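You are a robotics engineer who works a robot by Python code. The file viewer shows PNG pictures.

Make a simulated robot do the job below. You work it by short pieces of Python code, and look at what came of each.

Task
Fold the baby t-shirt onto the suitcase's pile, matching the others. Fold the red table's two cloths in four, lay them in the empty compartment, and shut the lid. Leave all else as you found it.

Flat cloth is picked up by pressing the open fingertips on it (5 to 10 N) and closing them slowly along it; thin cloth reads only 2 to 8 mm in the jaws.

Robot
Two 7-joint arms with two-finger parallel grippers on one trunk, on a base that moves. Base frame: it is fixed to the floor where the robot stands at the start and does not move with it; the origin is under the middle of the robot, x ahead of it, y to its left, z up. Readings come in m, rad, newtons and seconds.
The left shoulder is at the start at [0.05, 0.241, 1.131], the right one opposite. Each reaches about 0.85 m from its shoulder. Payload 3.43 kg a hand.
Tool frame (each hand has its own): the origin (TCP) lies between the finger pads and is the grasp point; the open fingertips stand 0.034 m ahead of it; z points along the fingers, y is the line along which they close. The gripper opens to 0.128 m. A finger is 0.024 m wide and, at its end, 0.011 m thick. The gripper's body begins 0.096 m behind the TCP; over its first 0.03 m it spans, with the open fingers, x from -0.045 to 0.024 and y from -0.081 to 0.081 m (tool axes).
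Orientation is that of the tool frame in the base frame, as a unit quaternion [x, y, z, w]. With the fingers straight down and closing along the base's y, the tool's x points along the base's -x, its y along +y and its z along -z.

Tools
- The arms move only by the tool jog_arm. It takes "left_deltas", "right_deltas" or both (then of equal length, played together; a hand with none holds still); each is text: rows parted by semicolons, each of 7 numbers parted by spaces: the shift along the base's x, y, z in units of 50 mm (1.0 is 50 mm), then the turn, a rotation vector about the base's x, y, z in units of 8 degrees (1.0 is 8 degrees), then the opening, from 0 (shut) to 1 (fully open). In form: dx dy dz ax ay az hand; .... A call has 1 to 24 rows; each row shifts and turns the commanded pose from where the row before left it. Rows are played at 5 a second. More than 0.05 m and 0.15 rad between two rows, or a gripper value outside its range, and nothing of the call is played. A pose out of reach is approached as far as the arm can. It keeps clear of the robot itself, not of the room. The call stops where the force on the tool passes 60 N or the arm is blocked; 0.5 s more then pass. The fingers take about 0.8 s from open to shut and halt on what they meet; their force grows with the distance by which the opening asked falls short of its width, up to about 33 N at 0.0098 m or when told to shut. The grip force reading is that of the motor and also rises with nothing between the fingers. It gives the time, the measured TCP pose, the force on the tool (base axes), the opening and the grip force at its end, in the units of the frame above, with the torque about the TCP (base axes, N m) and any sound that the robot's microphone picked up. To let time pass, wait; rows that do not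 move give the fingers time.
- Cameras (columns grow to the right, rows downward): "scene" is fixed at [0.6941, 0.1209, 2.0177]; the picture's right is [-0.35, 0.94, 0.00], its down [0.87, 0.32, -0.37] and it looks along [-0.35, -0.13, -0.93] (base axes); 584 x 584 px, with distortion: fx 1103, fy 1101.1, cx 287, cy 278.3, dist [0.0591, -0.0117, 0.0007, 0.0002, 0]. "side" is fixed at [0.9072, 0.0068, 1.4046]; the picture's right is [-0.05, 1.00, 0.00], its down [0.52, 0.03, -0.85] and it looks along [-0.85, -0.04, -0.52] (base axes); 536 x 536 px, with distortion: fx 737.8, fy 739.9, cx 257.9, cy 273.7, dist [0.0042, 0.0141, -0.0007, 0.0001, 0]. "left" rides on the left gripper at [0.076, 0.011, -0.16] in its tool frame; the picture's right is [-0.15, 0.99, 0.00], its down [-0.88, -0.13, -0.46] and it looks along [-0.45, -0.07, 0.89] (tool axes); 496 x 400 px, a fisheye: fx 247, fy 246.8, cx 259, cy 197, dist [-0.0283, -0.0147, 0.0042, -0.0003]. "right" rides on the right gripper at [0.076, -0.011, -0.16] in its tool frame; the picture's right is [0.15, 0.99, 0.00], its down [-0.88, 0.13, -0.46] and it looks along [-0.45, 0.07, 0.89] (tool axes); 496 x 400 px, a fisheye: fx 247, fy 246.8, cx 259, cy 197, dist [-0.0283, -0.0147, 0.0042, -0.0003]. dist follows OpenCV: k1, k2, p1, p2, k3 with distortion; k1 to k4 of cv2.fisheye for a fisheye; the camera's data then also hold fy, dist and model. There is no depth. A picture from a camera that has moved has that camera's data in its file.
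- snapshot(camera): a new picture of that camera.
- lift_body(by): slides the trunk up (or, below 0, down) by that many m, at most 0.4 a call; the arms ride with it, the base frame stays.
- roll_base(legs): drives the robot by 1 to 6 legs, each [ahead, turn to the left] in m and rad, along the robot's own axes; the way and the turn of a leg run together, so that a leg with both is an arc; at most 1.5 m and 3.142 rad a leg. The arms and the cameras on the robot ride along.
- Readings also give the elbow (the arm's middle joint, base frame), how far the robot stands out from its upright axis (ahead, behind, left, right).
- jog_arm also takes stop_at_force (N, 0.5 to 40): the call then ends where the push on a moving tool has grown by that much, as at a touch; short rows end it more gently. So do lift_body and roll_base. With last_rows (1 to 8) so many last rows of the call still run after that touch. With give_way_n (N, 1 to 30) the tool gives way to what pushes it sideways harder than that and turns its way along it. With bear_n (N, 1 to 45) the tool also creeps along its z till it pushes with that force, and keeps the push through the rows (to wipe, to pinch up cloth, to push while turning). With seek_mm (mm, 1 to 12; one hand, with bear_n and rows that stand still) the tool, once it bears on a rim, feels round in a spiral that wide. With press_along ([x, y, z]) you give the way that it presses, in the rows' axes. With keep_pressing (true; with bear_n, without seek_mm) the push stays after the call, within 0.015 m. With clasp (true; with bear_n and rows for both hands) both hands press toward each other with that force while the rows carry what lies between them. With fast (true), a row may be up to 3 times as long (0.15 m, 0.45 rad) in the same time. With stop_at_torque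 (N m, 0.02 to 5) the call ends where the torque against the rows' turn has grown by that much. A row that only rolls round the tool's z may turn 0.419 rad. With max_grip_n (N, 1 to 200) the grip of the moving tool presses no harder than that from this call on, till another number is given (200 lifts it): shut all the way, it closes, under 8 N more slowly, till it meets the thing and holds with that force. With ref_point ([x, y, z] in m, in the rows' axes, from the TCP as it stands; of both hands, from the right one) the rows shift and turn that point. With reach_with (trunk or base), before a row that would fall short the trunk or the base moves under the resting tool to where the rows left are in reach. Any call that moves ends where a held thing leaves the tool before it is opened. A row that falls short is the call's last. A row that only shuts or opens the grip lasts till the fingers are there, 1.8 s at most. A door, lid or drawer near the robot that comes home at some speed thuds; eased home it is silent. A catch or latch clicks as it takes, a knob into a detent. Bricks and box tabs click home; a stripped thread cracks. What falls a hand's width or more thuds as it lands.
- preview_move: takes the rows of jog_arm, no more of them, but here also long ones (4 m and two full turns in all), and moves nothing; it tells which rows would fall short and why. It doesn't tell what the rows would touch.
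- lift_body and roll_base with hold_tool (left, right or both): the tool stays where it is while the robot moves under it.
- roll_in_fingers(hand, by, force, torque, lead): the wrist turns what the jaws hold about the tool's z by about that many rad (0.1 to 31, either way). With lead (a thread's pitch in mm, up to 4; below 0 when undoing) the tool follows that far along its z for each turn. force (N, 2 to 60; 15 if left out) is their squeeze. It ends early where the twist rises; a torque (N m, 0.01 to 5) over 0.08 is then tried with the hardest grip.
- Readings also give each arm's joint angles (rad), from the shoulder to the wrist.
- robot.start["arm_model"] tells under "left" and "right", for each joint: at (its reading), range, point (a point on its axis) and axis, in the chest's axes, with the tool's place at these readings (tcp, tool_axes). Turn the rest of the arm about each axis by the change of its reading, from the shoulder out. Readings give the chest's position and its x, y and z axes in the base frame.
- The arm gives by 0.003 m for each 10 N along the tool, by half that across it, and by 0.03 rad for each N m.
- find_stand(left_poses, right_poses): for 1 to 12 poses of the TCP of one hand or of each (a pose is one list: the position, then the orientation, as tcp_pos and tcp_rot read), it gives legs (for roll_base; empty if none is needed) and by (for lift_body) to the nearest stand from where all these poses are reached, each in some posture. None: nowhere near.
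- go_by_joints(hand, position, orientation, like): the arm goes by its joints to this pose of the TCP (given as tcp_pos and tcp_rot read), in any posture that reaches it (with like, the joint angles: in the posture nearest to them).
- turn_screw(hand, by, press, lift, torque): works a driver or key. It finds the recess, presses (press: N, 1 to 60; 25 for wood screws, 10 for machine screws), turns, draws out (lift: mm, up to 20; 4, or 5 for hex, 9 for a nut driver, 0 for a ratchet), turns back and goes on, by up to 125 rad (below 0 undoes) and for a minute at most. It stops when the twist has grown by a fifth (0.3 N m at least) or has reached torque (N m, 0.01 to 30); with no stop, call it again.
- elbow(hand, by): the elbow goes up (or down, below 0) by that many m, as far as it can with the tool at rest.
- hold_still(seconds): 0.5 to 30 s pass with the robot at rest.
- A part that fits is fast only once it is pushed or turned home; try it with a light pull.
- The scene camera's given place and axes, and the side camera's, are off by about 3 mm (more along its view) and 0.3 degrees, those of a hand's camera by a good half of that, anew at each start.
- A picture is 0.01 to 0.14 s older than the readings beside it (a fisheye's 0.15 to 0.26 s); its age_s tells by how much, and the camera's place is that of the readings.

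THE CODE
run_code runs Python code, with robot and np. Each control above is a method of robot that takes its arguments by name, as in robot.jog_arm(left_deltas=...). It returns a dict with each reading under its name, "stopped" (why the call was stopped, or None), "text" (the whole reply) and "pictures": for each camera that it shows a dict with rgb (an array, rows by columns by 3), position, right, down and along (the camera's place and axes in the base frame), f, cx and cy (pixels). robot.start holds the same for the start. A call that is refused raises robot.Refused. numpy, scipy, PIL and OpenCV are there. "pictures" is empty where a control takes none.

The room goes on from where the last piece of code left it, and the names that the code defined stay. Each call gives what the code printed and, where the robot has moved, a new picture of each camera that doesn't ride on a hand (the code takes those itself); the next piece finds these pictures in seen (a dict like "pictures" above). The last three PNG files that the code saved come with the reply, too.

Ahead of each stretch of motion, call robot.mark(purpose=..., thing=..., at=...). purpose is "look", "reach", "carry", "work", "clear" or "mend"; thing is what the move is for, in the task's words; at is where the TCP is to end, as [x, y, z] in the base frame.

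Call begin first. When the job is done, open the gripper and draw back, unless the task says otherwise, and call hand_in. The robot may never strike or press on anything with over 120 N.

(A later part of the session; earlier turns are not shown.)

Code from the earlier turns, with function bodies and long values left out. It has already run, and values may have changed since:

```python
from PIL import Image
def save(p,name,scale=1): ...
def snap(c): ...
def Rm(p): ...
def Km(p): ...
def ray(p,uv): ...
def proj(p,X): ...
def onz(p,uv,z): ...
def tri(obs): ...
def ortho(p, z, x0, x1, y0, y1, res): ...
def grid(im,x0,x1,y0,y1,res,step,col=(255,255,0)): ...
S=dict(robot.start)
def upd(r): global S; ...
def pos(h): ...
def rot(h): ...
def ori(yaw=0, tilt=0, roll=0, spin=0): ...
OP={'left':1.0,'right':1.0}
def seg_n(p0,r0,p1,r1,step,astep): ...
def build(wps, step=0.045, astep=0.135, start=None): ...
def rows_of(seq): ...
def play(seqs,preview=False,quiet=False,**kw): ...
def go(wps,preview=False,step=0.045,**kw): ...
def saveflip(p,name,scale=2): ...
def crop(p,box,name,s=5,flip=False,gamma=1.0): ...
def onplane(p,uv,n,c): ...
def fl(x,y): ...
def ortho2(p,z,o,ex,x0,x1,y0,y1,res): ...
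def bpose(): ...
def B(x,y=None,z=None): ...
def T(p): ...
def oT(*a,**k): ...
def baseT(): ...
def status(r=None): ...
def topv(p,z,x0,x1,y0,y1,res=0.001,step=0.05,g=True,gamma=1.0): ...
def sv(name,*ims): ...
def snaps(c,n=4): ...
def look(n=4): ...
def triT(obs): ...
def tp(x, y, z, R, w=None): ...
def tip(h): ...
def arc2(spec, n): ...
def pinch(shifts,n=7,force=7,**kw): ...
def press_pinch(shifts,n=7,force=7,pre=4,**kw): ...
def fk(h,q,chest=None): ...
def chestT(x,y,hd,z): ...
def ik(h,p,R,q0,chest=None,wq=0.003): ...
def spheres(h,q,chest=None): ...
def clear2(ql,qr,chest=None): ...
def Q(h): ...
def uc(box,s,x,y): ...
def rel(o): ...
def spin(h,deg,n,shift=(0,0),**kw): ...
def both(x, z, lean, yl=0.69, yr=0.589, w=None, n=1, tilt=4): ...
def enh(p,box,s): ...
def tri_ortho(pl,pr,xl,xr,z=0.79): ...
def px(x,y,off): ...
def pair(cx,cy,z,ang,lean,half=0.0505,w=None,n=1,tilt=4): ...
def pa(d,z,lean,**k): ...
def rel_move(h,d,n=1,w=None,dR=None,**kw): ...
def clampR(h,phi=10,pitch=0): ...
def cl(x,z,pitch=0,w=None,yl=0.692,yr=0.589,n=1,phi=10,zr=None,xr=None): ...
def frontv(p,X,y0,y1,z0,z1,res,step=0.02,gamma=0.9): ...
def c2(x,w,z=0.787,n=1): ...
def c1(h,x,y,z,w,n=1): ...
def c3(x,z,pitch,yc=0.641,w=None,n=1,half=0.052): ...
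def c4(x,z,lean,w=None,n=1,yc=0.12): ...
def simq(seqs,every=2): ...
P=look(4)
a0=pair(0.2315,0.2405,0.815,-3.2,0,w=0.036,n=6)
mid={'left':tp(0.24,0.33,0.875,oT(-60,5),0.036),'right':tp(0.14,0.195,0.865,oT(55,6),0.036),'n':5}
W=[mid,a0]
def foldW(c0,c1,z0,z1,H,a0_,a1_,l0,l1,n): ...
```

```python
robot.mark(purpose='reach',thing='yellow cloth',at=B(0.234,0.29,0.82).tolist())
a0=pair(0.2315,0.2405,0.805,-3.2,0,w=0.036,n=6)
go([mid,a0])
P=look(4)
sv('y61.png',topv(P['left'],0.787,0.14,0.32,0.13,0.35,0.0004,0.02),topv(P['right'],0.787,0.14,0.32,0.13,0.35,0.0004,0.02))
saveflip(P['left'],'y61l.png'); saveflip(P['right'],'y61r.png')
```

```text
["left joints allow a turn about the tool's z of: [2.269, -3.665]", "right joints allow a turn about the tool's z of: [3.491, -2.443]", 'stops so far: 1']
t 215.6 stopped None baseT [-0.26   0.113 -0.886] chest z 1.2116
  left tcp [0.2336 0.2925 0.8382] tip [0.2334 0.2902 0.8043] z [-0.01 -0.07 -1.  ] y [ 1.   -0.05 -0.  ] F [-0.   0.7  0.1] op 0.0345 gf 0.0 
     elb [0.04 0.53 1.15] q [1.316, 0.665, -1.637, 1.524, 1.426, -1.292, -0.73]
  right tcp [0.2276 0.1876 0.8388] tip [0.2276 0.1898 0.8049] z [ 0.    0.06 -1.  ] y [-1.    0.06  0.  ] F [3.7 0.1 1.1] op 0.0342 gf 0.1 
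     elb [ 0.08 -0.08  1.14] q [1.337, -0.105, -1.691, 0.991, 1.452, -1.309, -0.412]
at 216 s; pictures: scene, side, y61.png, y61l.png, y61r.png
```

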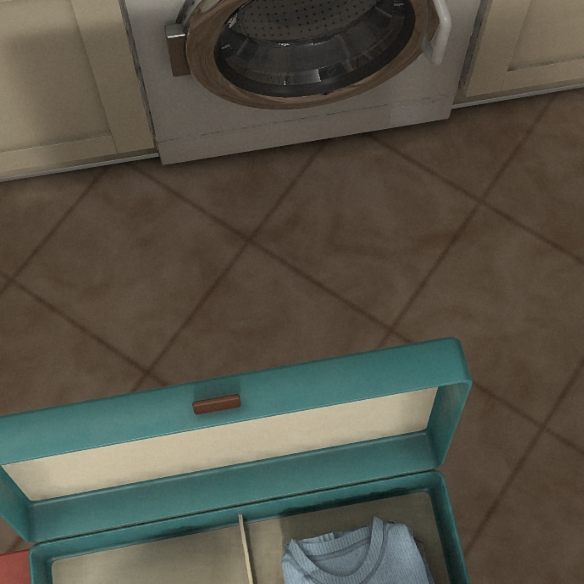

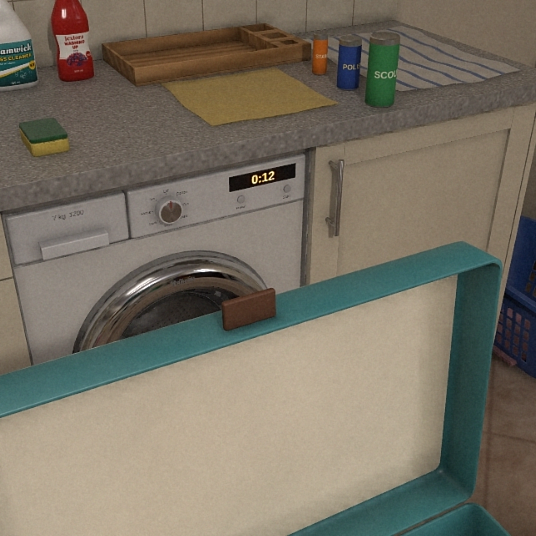

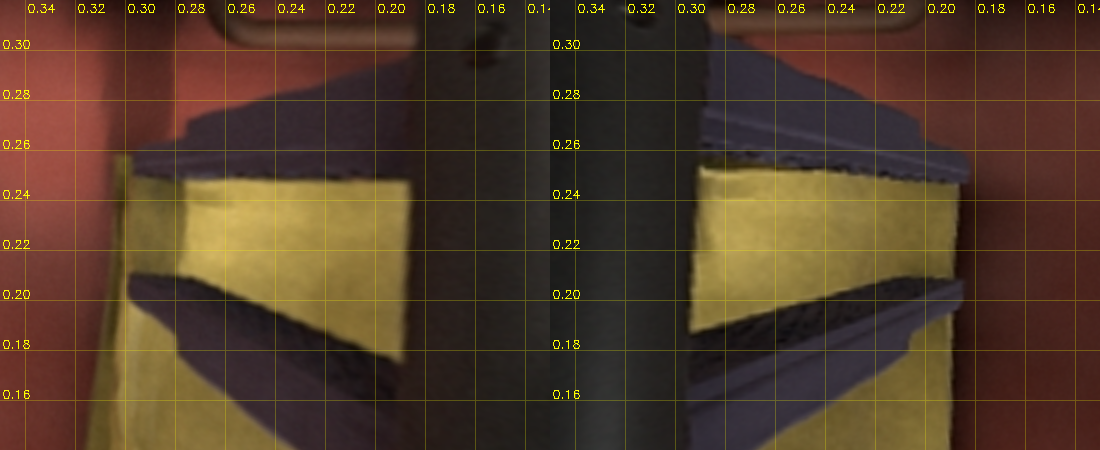

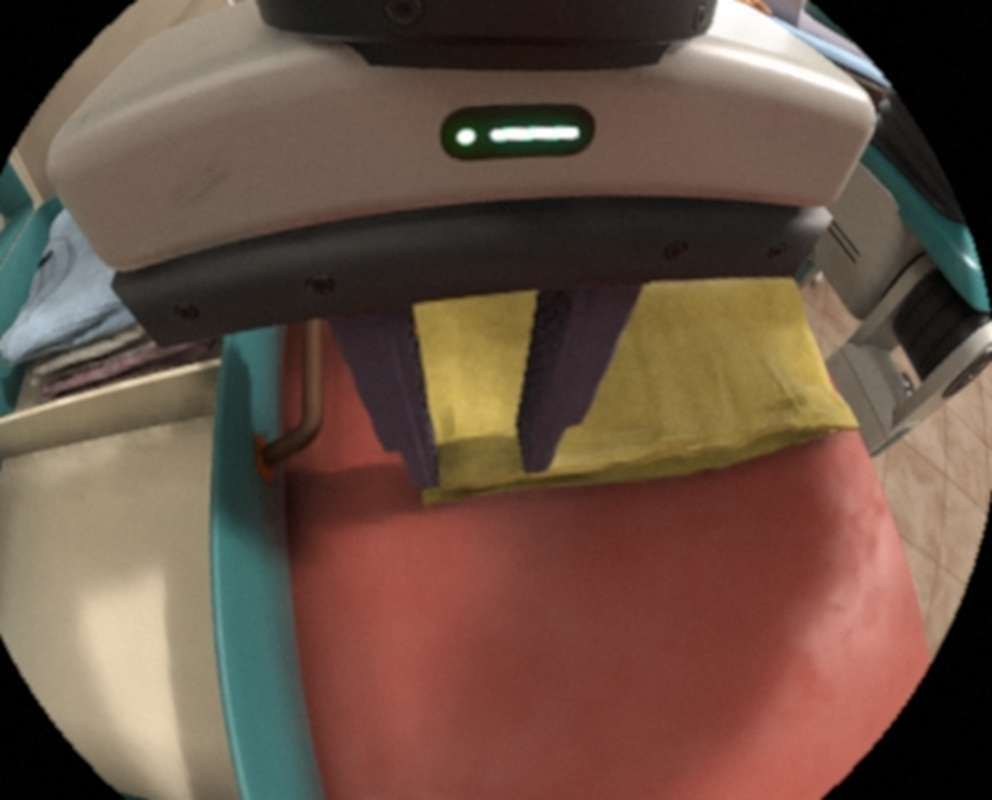

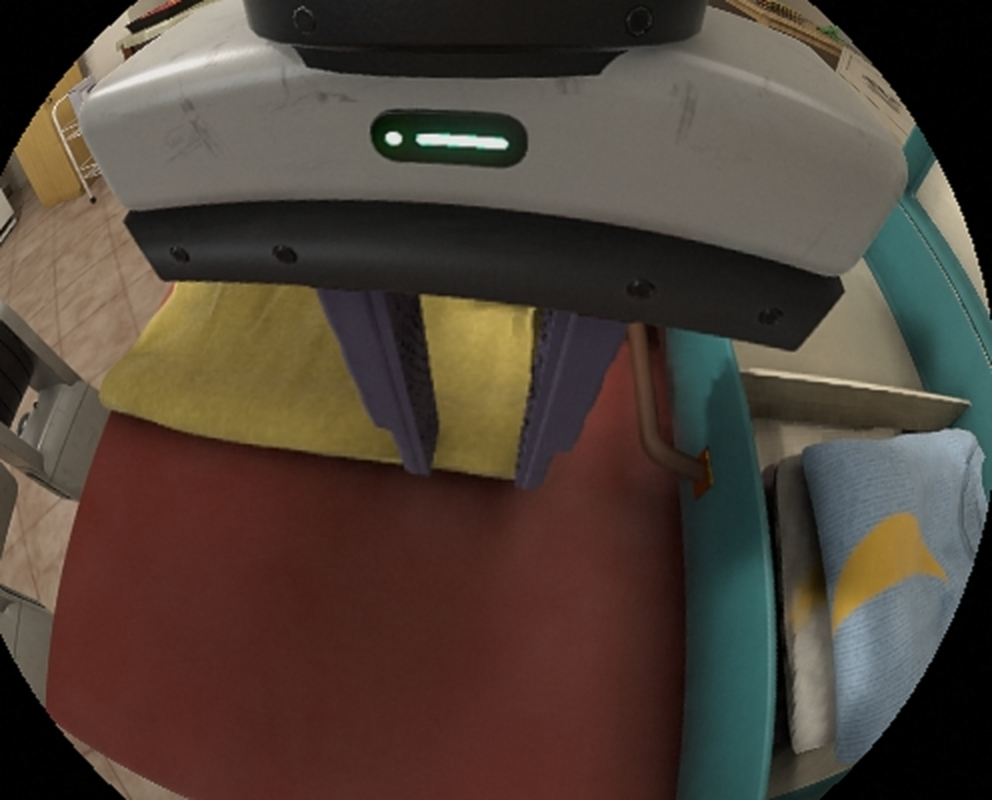

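```python
robot.mark(purpose='work',thing='yellow cloth',at=B(0.22,0.292,0.82).tolist())
go([pair(0.2300,0.2420,0.7895,-3.2,0,n=2)],quiet=True)
press_pinch({'left':(-0.011,0.0006),'right':(-0.011,0.0006)},pre=4)
P=look(4)
sv('y62.png',crop(P['left'],(180,110,330,260),None,4,True) if False else np.asarray(Image.fromarray(P['left']['rgb'][::-1,::-1][140:290,160:330]).resize((680,600),Image.LANCZOS)),np.asarray(Image.fromarray(P['right']['rgb'][::-1,::-1][140:290,160:330]).resize((680,600),Image.LANCZOS)))
```

```text
["left joints allow a turn about the tool's z of: [2.269, -3.84]", "right joints allow a turn about the tool's z of: [3.491, -2.443]", 'stops so far: 1']
["left joints allow a turn about the tool's z of: [2.269, -3.84]", "right joints allow a turn about the tool's z of: [3.491, -2.618]", 'stops so far: 1']
t 219.3 stopped None baseT [-0.26   0.113 -0.886] chest z 1.2116
  left tcp [0.2239 0.2943 0.8204] tip [0.2242 0.2918 0.7865] z [ 0.01 -0.07 -1.  ] y [ 1.   -0.06  0.01] F [1.8 0.5 6.3] op 0.0 gf 15.4 
     elb [0.03 0.53 1.14] q [1.276, 0.688, -1.646, 1.557, 1.381, -1.246, -0.716]
  right tcp [0.2178 0.1898 0.8189] tip [0.2184 0.1926 0.785 ] z [ 0.02  0.08 -1.  ] y [-1.    0.06 -0.01] F [ 5.9 -0.9  6.6] op 0.0083 gf 11.9 
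     elb [ 0.08 -0.09  1.13] q [1.297, -0.089, -1.705, 1.035, 1.405, -1.26, -0.368]
at 219 s; pictures: scene, side, y62.png
```

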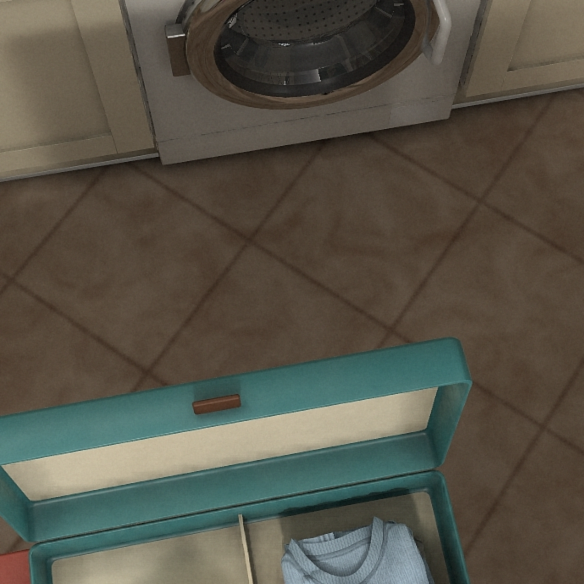

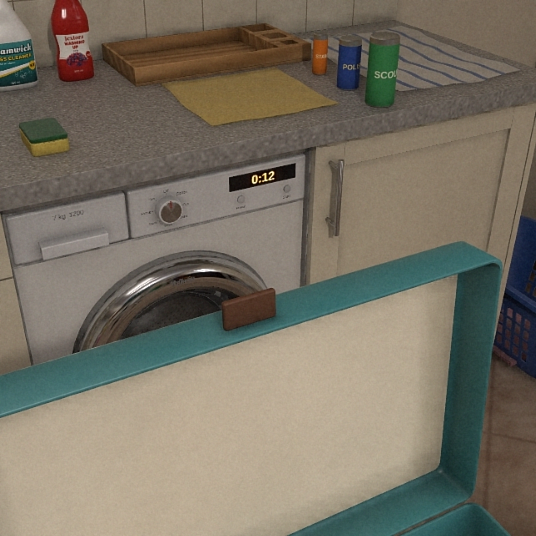

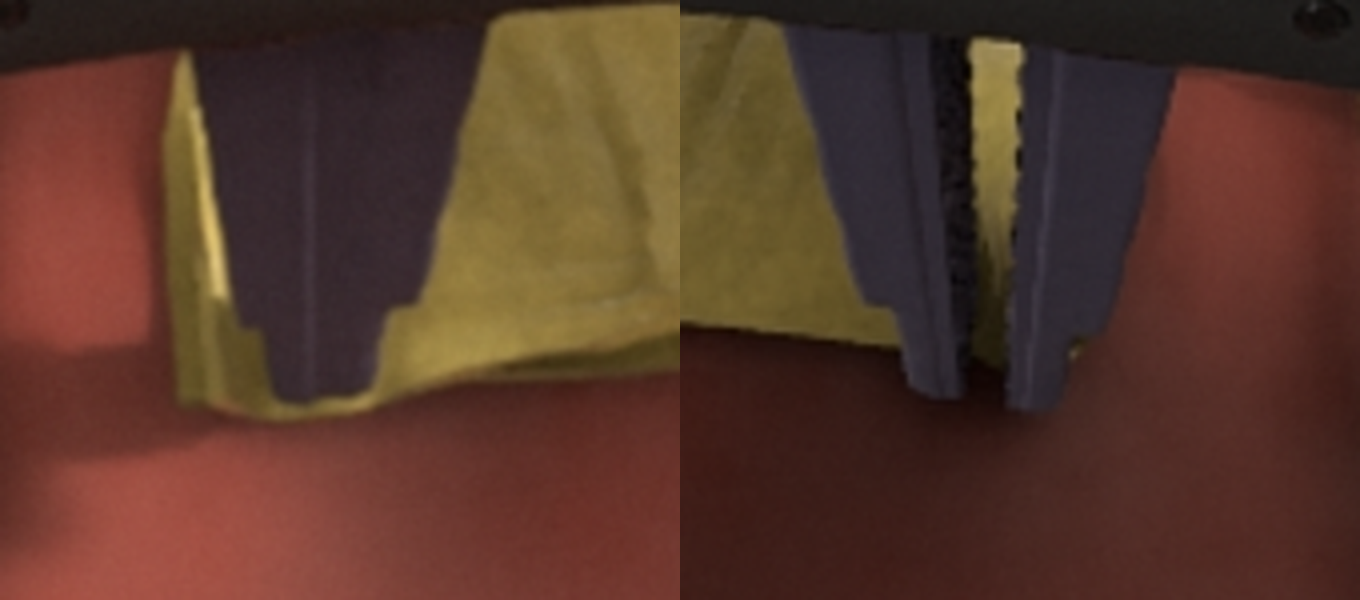

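```python
sv('y63.png',topv(P['left'],0.787,0.16,0.30,0.20,0.34,0.00025,0.01,gamma=0.8),topv(P['right'],0.787,0.16,0.30,0.14,0.28,0.00025,0.01,gamma=0.7))
print(clear2(Q('left'),Q('right')))
```

```text
(0.026, (14, 14))
at 219 s; pictures: y63.png
```

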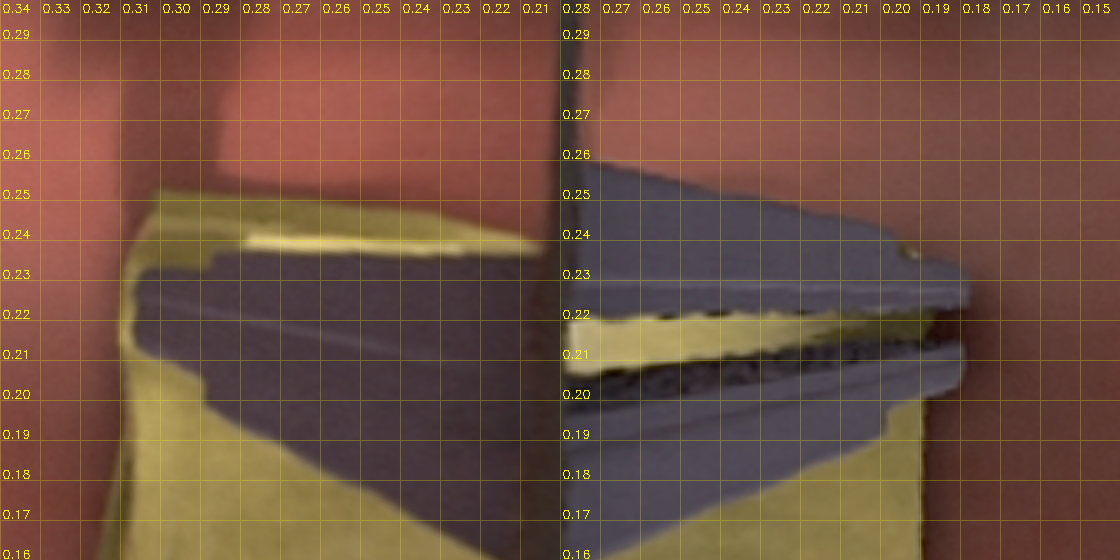

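```python
robot.mark(purpose='mend',thing='yellow cloth',at=B(0.21,0.288,0.82).tolist())
RLl=oT(-93,3,0)
go([{'left':tp(0.222,0.291,0.800,RLl,0.0),'n':1},{'left':tp(0.218,0.287,0.803,RLl,0.046),'n':2},{'left':tp(0.217,0.2865,0.7885,RLl,0.046),'n':3}],quiet=True)
press_pinch({'left':(-0.006,0.0)},n=9,force=10,pre=5)
P=look(4)
def cz(p,s=4): return np.asarray(Image.fromarray(p['rgb'][::-1,::-1][140:290,160:330]).resize((170*s,150*s),Image.LANCZOS))
sv('y64.png',cz(P['left']),cz(P['right']))
```

```text
["left joints allow a turn about the tool's z of: [2.269, -2.967]", 'stops so far: 1']
["left joints allow a turn about the tool's z of: [2.269, -2.967]", 'stops so far: 1']
t 226.4 stopped None baseT [-0.26   0.113 -0.886] chest z 1.2116
  left tcp [0.2111 0.2887 0.8207] tip [0.211  0.2871 0.7867] z [-0.   -0.05 -1.  ] y [ 1.   -0.05 -0.  ] F [ 2.  -0.8 10.1] op 0.0087 gf 28.0 
     elb [0.03 0.53 1.14] q [1.272, 0.681, -1.646, 1.599, 1.358, -1.278, -0.651]
  right tcp [0.2175 0.1898 0.819 ] tip [0.218  0.1926 0.7851] z [ 0.02  0.08 -1.  ] y [-1.    0.06 -0.01] F [ 5.4 -0.8  6.3] op 0.0083 gf 12.4 
     elb [ 0.08 -0.09  1.13] q [1.295, -0.089, -1.705, 1.035, 1.407, -1.262, -0.368]
at 226 s; pictures: scene, side, y64.png
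```

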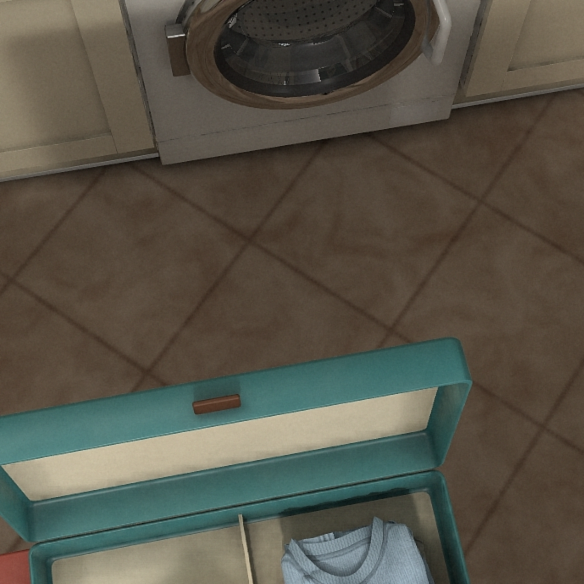

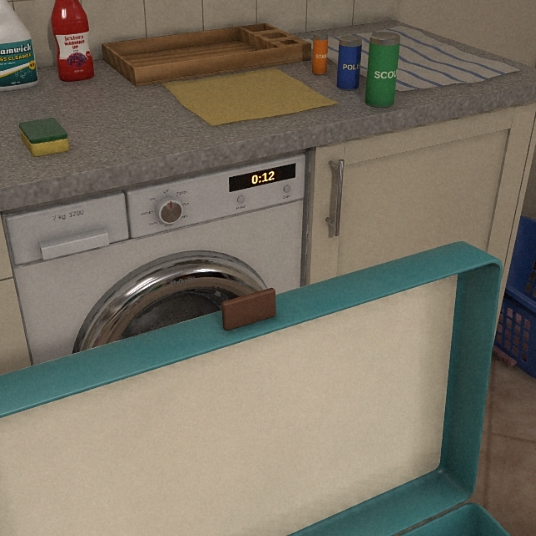

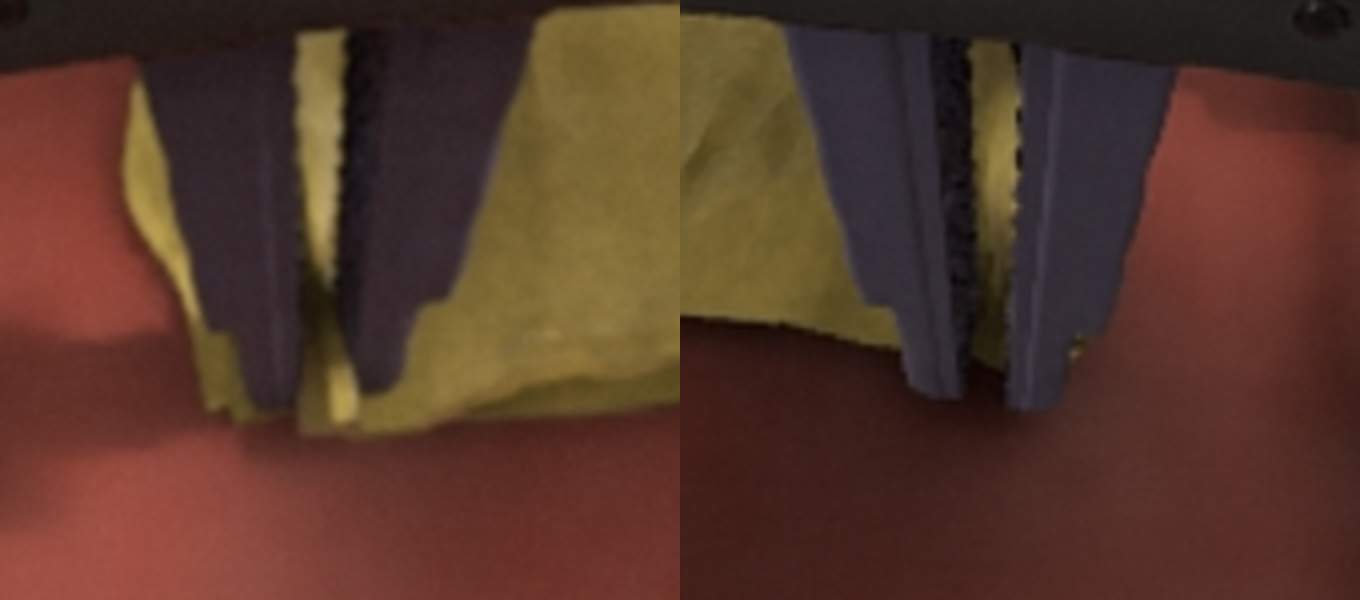

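```python
print(OP)
robot.mark(purpose='work',thing='yellow cloth',at=B(0.04,0.30,0.835).tolist())
def two(xl,yl,xr,yr,z,lean,ang=-4,w=None,n=1,tl=3.5,tr=4):
    return {'left':tp(xl,yl,z,oT(-90+ang,tl,lean),w),'right':tp(xr,yr,z,oT(90+ang,tr,-lean),w),'n':n}
go([two(0.208,0.2875,0.212,0.193,0.803,1),two(0.201,0.288,0.200,0.1935,0.822,4),two(0.190,0.289,0.185,0.1945,0.838,8),two(0.182,0.290,0.174,0.1955,0.845,10)])
if S['left_opening']>0.004 and S['right_opening']>0.004 if 'left_opening' in S else True:
    pass
P=look(2)
saveflip(P['left'],'y65l.png'); saveflip(P['right'],'y65r.png')
print(list(S.keys()))
```

```text
{'left': 0.0, 'right': 0.0}
["left joints allow a turn about the tool's z of: [2.618, -2.967]", "right joints allow a turn about the tool's z of: [2.967, -2.618]", 'stops so far: 1']
t 228.4 stopped None baseT [-0.26   0.113 -0.886] chest z 1.2116
  left tcp [0.1742 0.2934 0.8724] tip [0.1795 0.2911 0.8389] z [ 0.15 -0.07 -0.99] y [ 0.99 -0.06  0.16] F [ 0.8 -2.4 -0.8] op 0.0085 gf 27.5 
     elb [0.   0.57 1.16] q [1.319, 0.864, -1.625, 1.986, 1.201, -1.292, -0.443]
  right tcp [0.167  0.1937 0.8742] tip [0.1727 0.1955 0.8407] z [ 0.17  0.05 -0.98] y [-0.98  0.07 -0.16] F [ 2.1 -0.2 -2.4] op 0.0033 gf 33.4 
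     elb [ 0.09 -0.11  1.16] q [1.412, -0.007, -1.728, 1.487, 1.253, -1.342, 0.035]
['stopped', 'text', 't', 'left_tcp_pos', 'left_tcp_rot', 'left_contact_force', 'left_ft_torque', 'left_opening', 'left_finger_force', 'left_joint angles', 'left_elbow', 'right_tcp_pos', 'right_tcp_rot', 'right_contact_force', 'right_ft_torque', 'right_opening', 'right_finger_force', 'right_joint angles', 'right_elbow', 'trunk travel left (down, up)', 'robot x, y, heading', 'stands out', 'chest position', 'chest axes', 'pictures', 'arm_model', "left joints allow a turn about the tool's z of", "right joints allow a turn about the tool's z of", 'cut short', 'left_mean force', 'right_mean force', 'stops so far', 'stopped in leg 1']
at 228 s; pictures: scene, side, y65l.png, y65r.png
```

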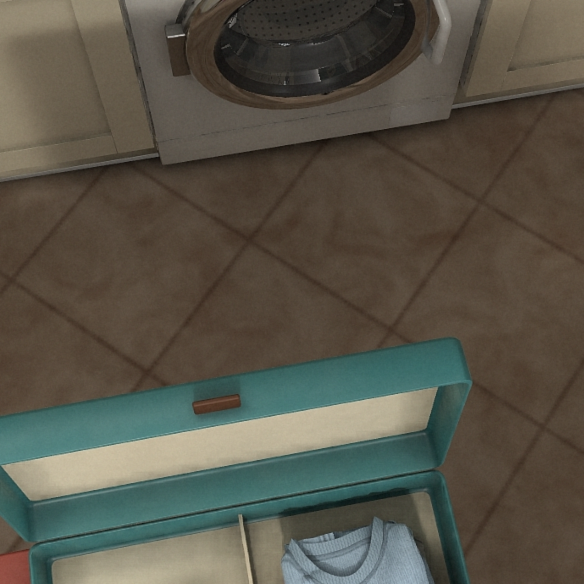

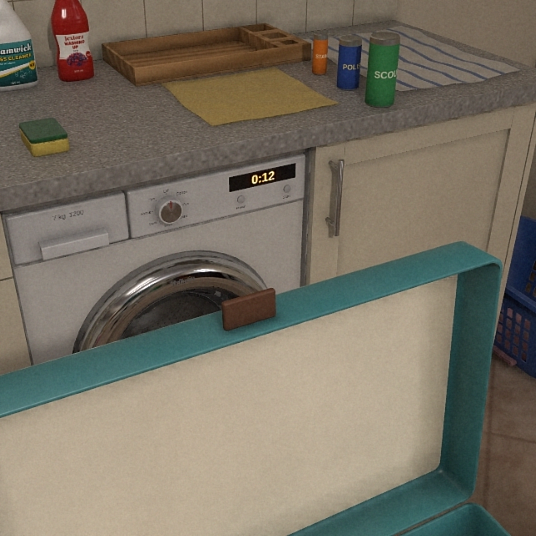

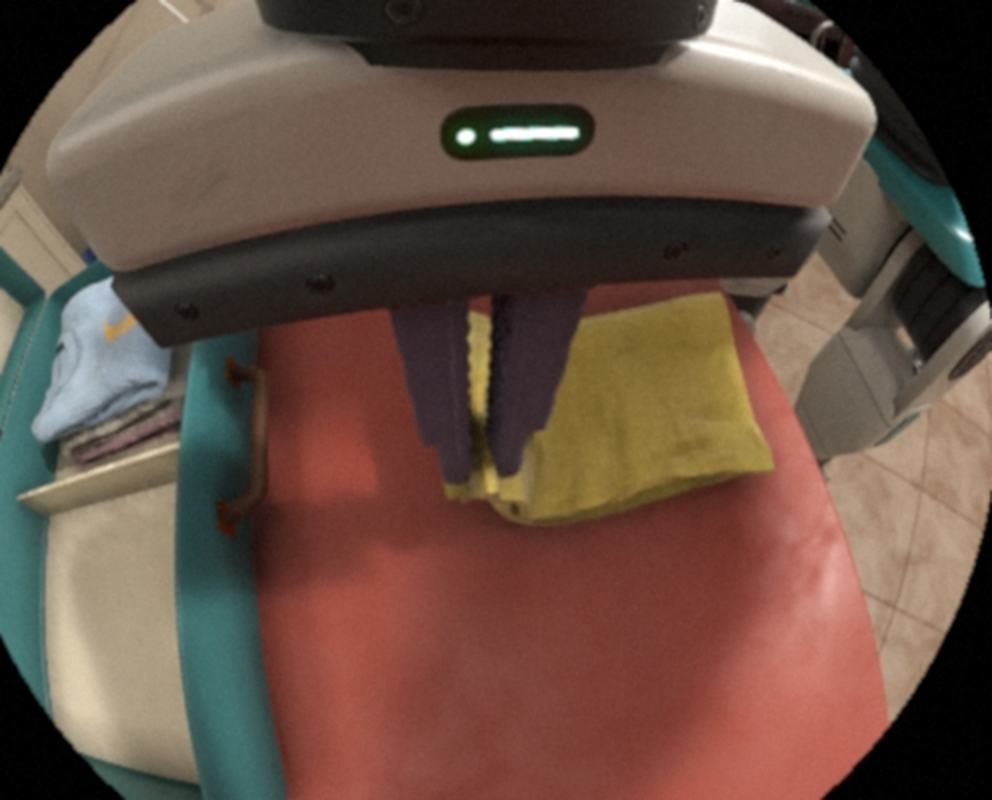

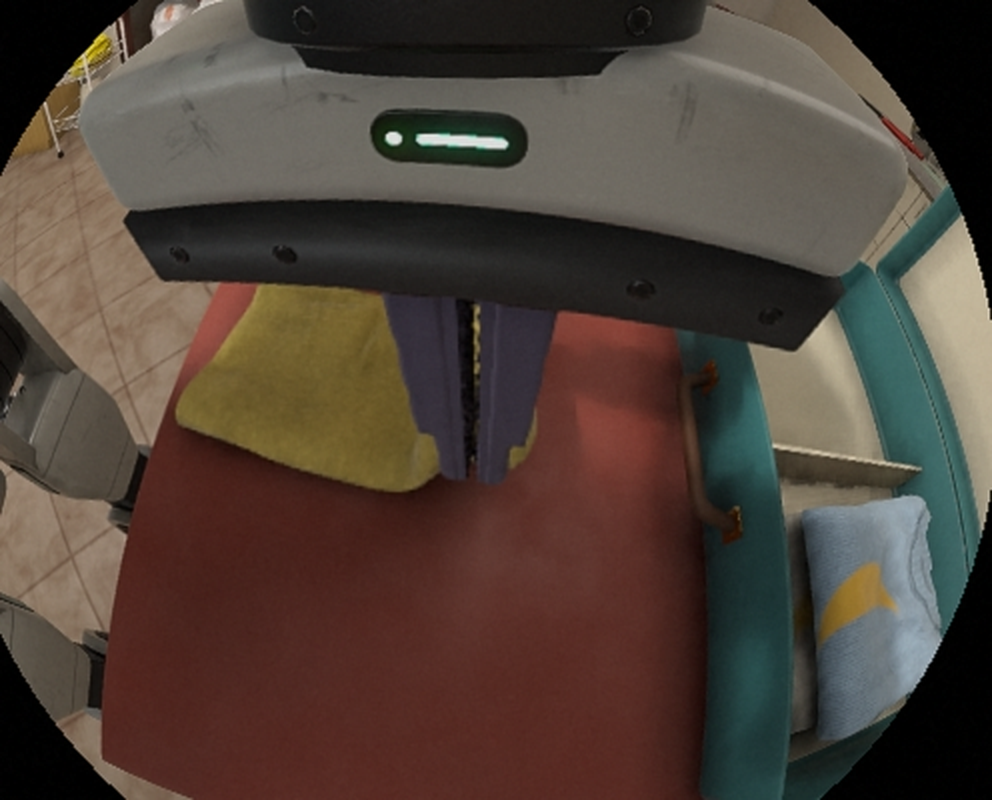

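```python
sv('y66a.png',topv(P['left'],0.789,-0.04,0.26,0.14,0.38,0.0005,0.02,gamma=0.8),topv(P['right'],0.789,-0.04,0.26,0.14,0.38,0.0005,0.02,gamma=0.7))
r=upd(robot.roll_base(legs=[[-0.085,0.0]])); status()
P=look(4)
sv('y66b.png',topv(P['left'],0.789,-0.04,0.26,0.14,0.38,0.0005,0.02,gamma=0.8),topv(P['right'],0.789,-0.04,0.26,0.14,0.38,0.0005,0.02,gamma=0.7))
def cw(p,s=3): return np.asarray(Image.fromarray(p['rgb'][::-1,::-1][130:310,130:370]).resize((240*s,180*s),Image.LANCZOS))
sv('y66c.png',cw(P['left']),cw(P['right']))
```

```text
t 229.8 stopped None baseT [-0.347  0.117 -0.542] chest z 1.2116
  left tcp [0.0917 0.2955 0.8724] tip [0.0971 0.2932 0.8389] z [ 0.16 -0.07 -0.99] y [ 0.99 -0.05  0.16] F [ 0.4 -1.8 -0.3] op 0.0085 gf 27.6 
     elb [-0.08  0.57  1.16] q [1.319, 0.864, -1.625, 1.984, 1.201, -1.292, -0.443]
  right tcp [0.0846 0.1956 0.8744] tip [0.0904 0.1973 0.8409] z [ 0.17  0.05 -0.98] y [-0.98  0.07 -0.17] F [ 2.   0.7 -0.4] op 0.0033 gf 32.5 
     elb [ 0.01 -0.11  1.16] q [1.412, -0.007, -1.728, 1.487, 1.251, -1.342, 0.035]
at 230 s; pictures: scene, side, y66a.png, y66b.png, y66c.png
```

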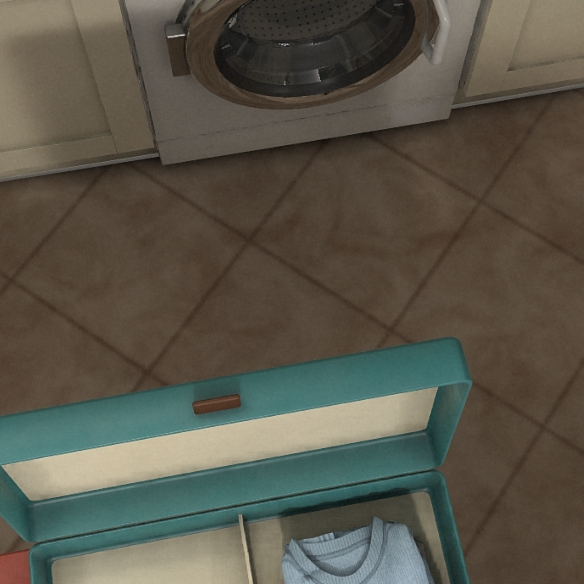

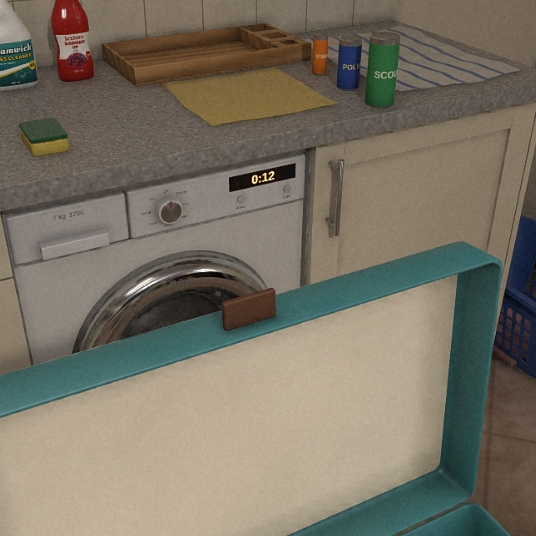

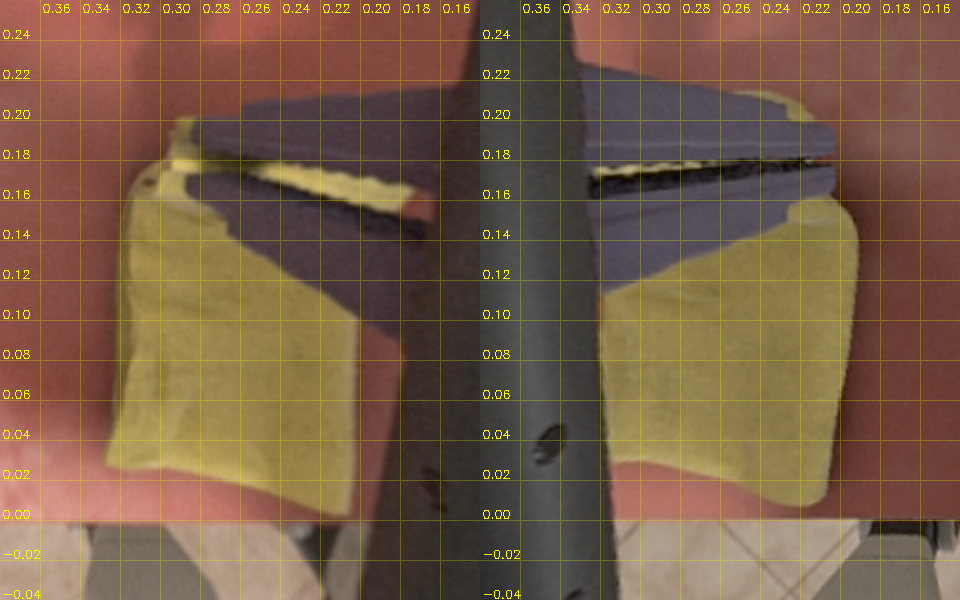

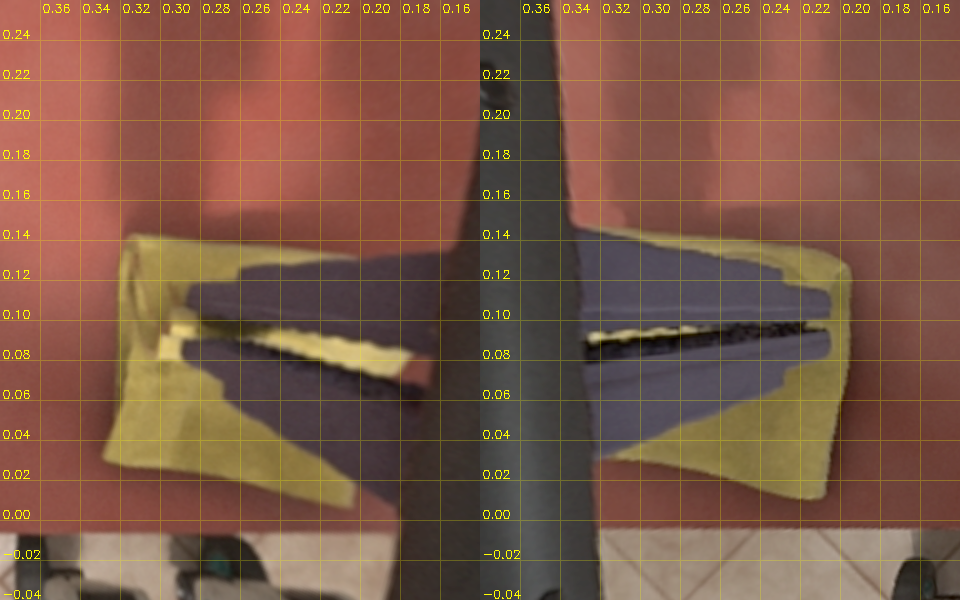

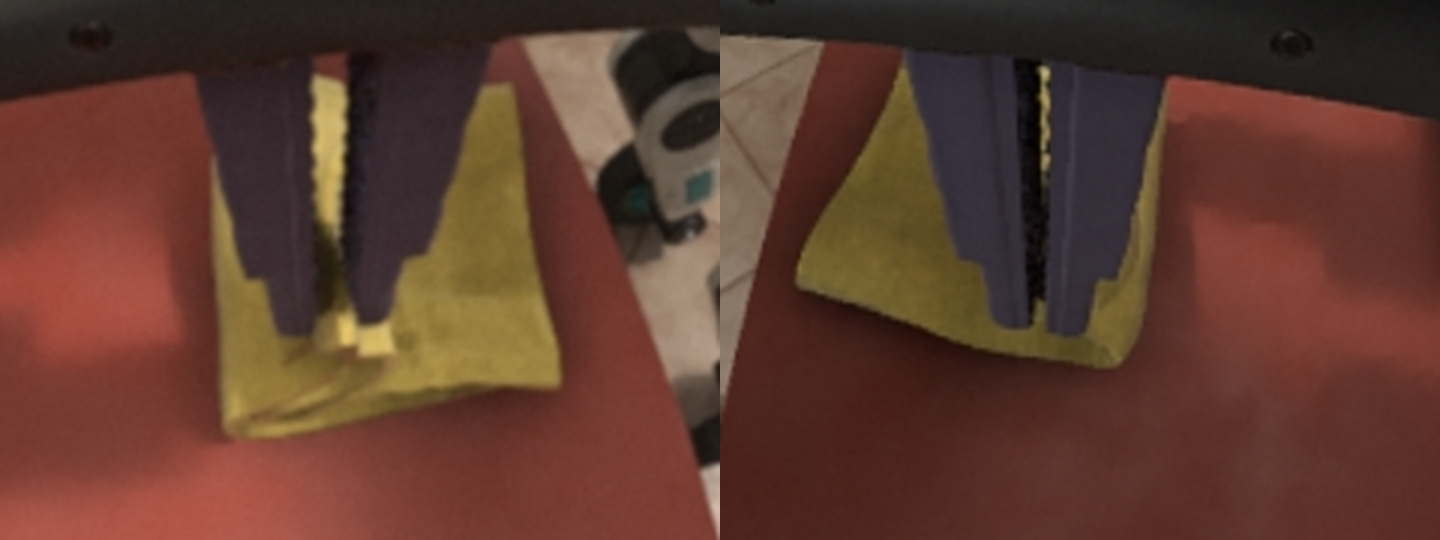

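```python
W=[two(0.088,0.299,0.072,0.203,0.832,18,-6),two(0.079,0.304,0.056,0.208,0.818,25,-8),two(0.074,0.307,0.046,0.212,0.804,30,-9,n=2)]
Wr=[two(0.070,0.3075,0.042,0.2125,0.805,30,-9,w=0.022,n=2),two(0.045,0.311,0.020,0.216,0.810,30,-9,w=0.030,n=3),two(0.018,0.315,-0.004,0.22,0.822,28,-9,w=0.034,n=3),two(0.01,0.32,-0.008,0.21,0.86,22,-9,w=0.034,n=2)]
print(simq(build(W+Wr)))
r=go(W+Wr,preview=True)
if 'every row' in r['text']:
    go(W)
    P=look(4)
    sv('y67b.png',topv(P['left'],0.795,-0.04,0.20,0.16,0.38,0.0004,0.02,gamma=0.8),topv(P['right'],0.795,-0.04,0.20,0.16,0.38,0.0004,0.02,gamma=0.7))
    sv('y67c.png',cw(P['left']),cw(P['right']))
```

```text
[(1, 0.013, np.float64(0.0)), (3, 0.015, np.float64(0.0)), (5, 0.013, np.float64(0.0)), (7, 0.013, np.float64(0.0)), (9, 0.013, np.float64(0.0)), (11, 0.013, np.float64(0.0)), (13, 0.013, np.float64(0.0)), (15, 0.028, np.float64(0.0)), (15, 0.028, np.float64(0.0))]
15 rows: every row is in reach
["left joints allow a turn about the tool's z of: [3.316, -4.538]", "right joints allow a turn about the tool's z of: [2.967, -1.396]", 'stops so far: 1']
t 231.2 stopped None baseT [-0.348  0.117 -0.542] chest z 1.2116
  left tcp [0.056  0.3103 0.8345] tip [0.0723 0.3055 0.805 ] z [ 0.48 -0.14 -0.87] y [ 0.86 -0.11  0.49] F [-0.7 -2.   1.7] op 0.0083 gf 26.6 
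     elb [-0.14  0.62  1.13] q [1.087, 1.07, -1.737, 2.274, 0.483, -1.07, -0.194]
  right tcp [0.029  0.2138 0.8342] tip [0.046  0.2133 0.8048] z [ 0.5  -0.02 -0.87] y [-0.85  0.17 -0.49] F [ 6.7 -1.1  0.2] op 0.0032 gf 32.9 
     elb [-0.01 -0.06  1.13] q [1.335, -0.185, -1.955, 1.667, 0.81, -1.489, 0.625]
at 231 s; pictures: scene, side, y67b.png, y67c.png
```

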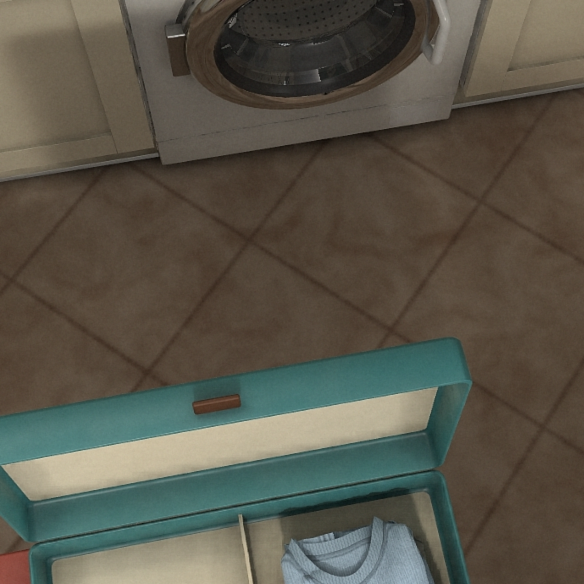

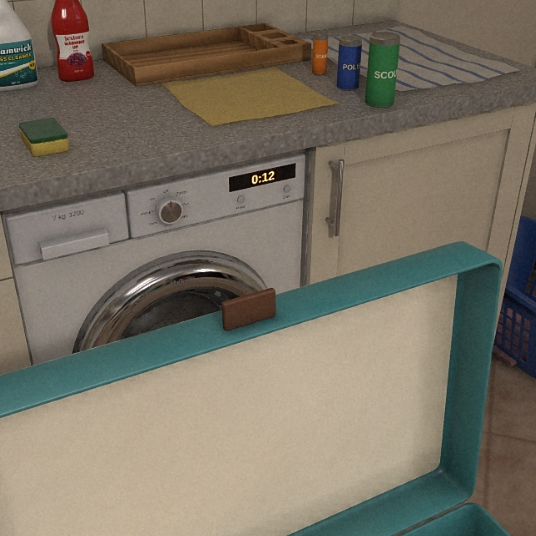

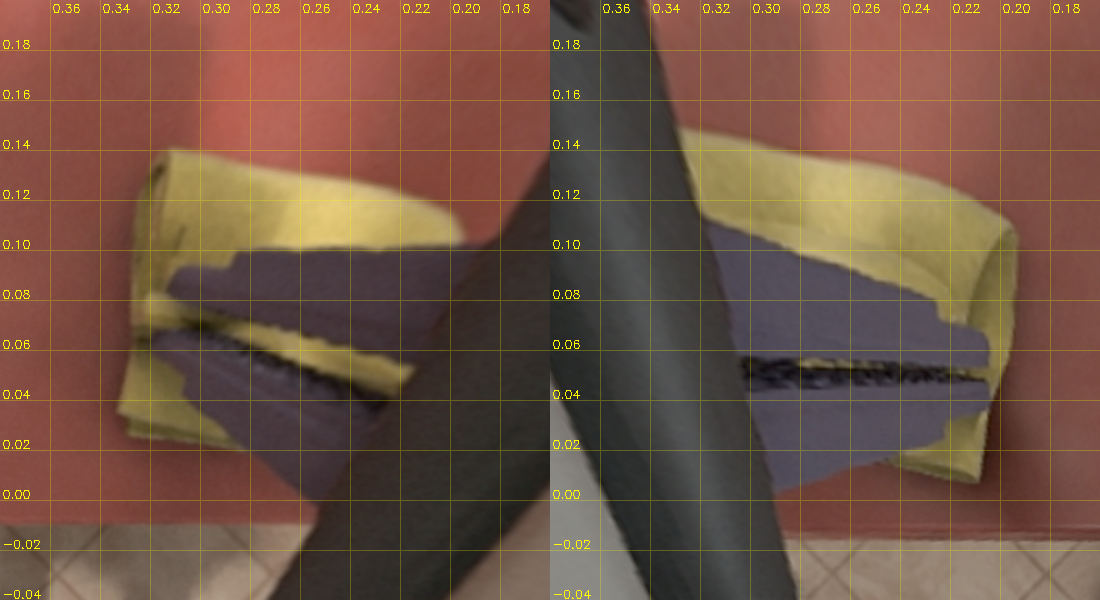

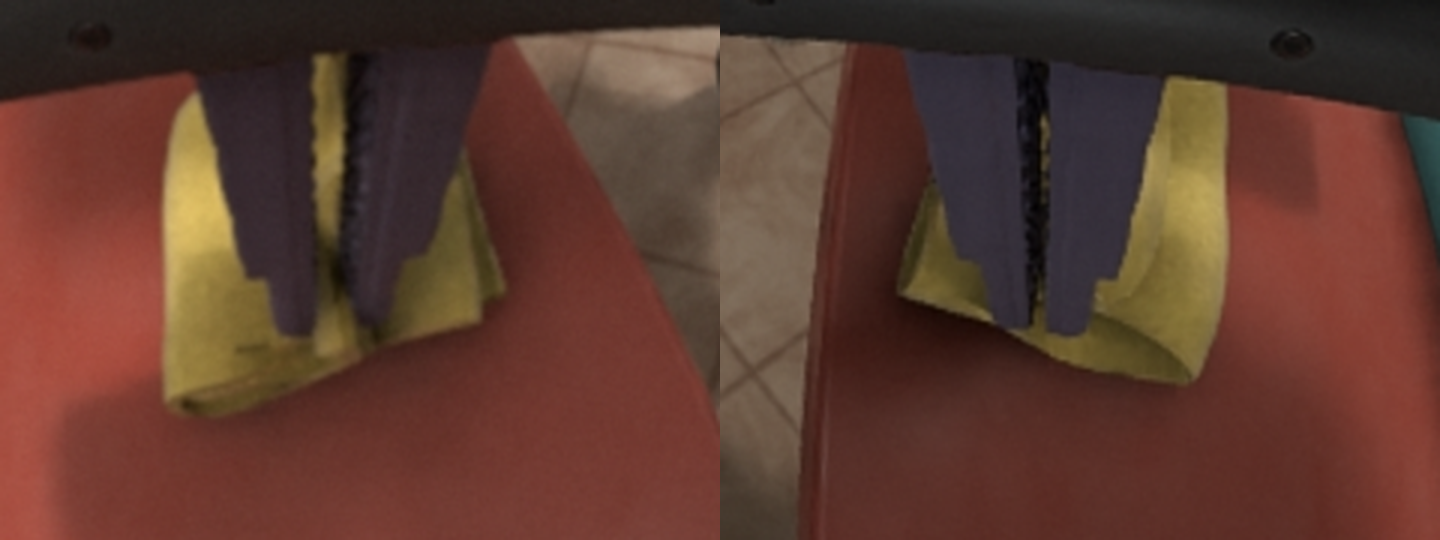

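```python
robot.mark(purpose='clear',thing='yellow cloth',at=B(0.0,0.32,0.89).tolist())
go(Wr)
P=look(4)
sv('y68b.png',topv(P['left'],0.795,-0.04,0.20,0.16,0.38,0.0004,0.02,gamma=0.8),topv(P['right'],0.795,-0.04,0.20,0.16,0.38,0.0004,0.02,gamma=0.7))
sv('y68c.png',cw(P['left']),cw(P['right']))
```

```text
["left joints allow a turn about the tool's z of: [3.142, -4.538]", "right joints allow a turn about the tool's z of: [2.793, -3.142]", 'stops so far: 1']
t 234.1 stopped None baseT [-0.348  0.117 -0.542] chest z 1.2114
  left tcp [-0.0009  0.3249  0.8903] tip [0.0116 0.3212 0.8589] z [ 0.37 -0.11 -0.92] y [ 0.92 -0.12  0.38] F [ 0.8 -0.1 -0.1] op 0.0347 gf 0.0 
     elb [-0.17  0.64  1.16] q [1.19, 1.199, -1.66, 2.501, 0.768, -1.25, -0.267]
  right tcp [-0.0218  0.2087  0.8912] tip [-0.0087  0.2089  0.8598] z [ 0.38  0.   -0.92] y [-0.91  0.17 -0.38] F [ 4.2 -1.5 -0.8] op 0.0342 gf 0.1 
     elb [-0.   -0.07  1.15] q [1.391, -0.141, -1.789, 1.857, 0.988, -1.611, 0.634]
at 234 s; pictures: scene, side, y68b.png, y68c.png
```

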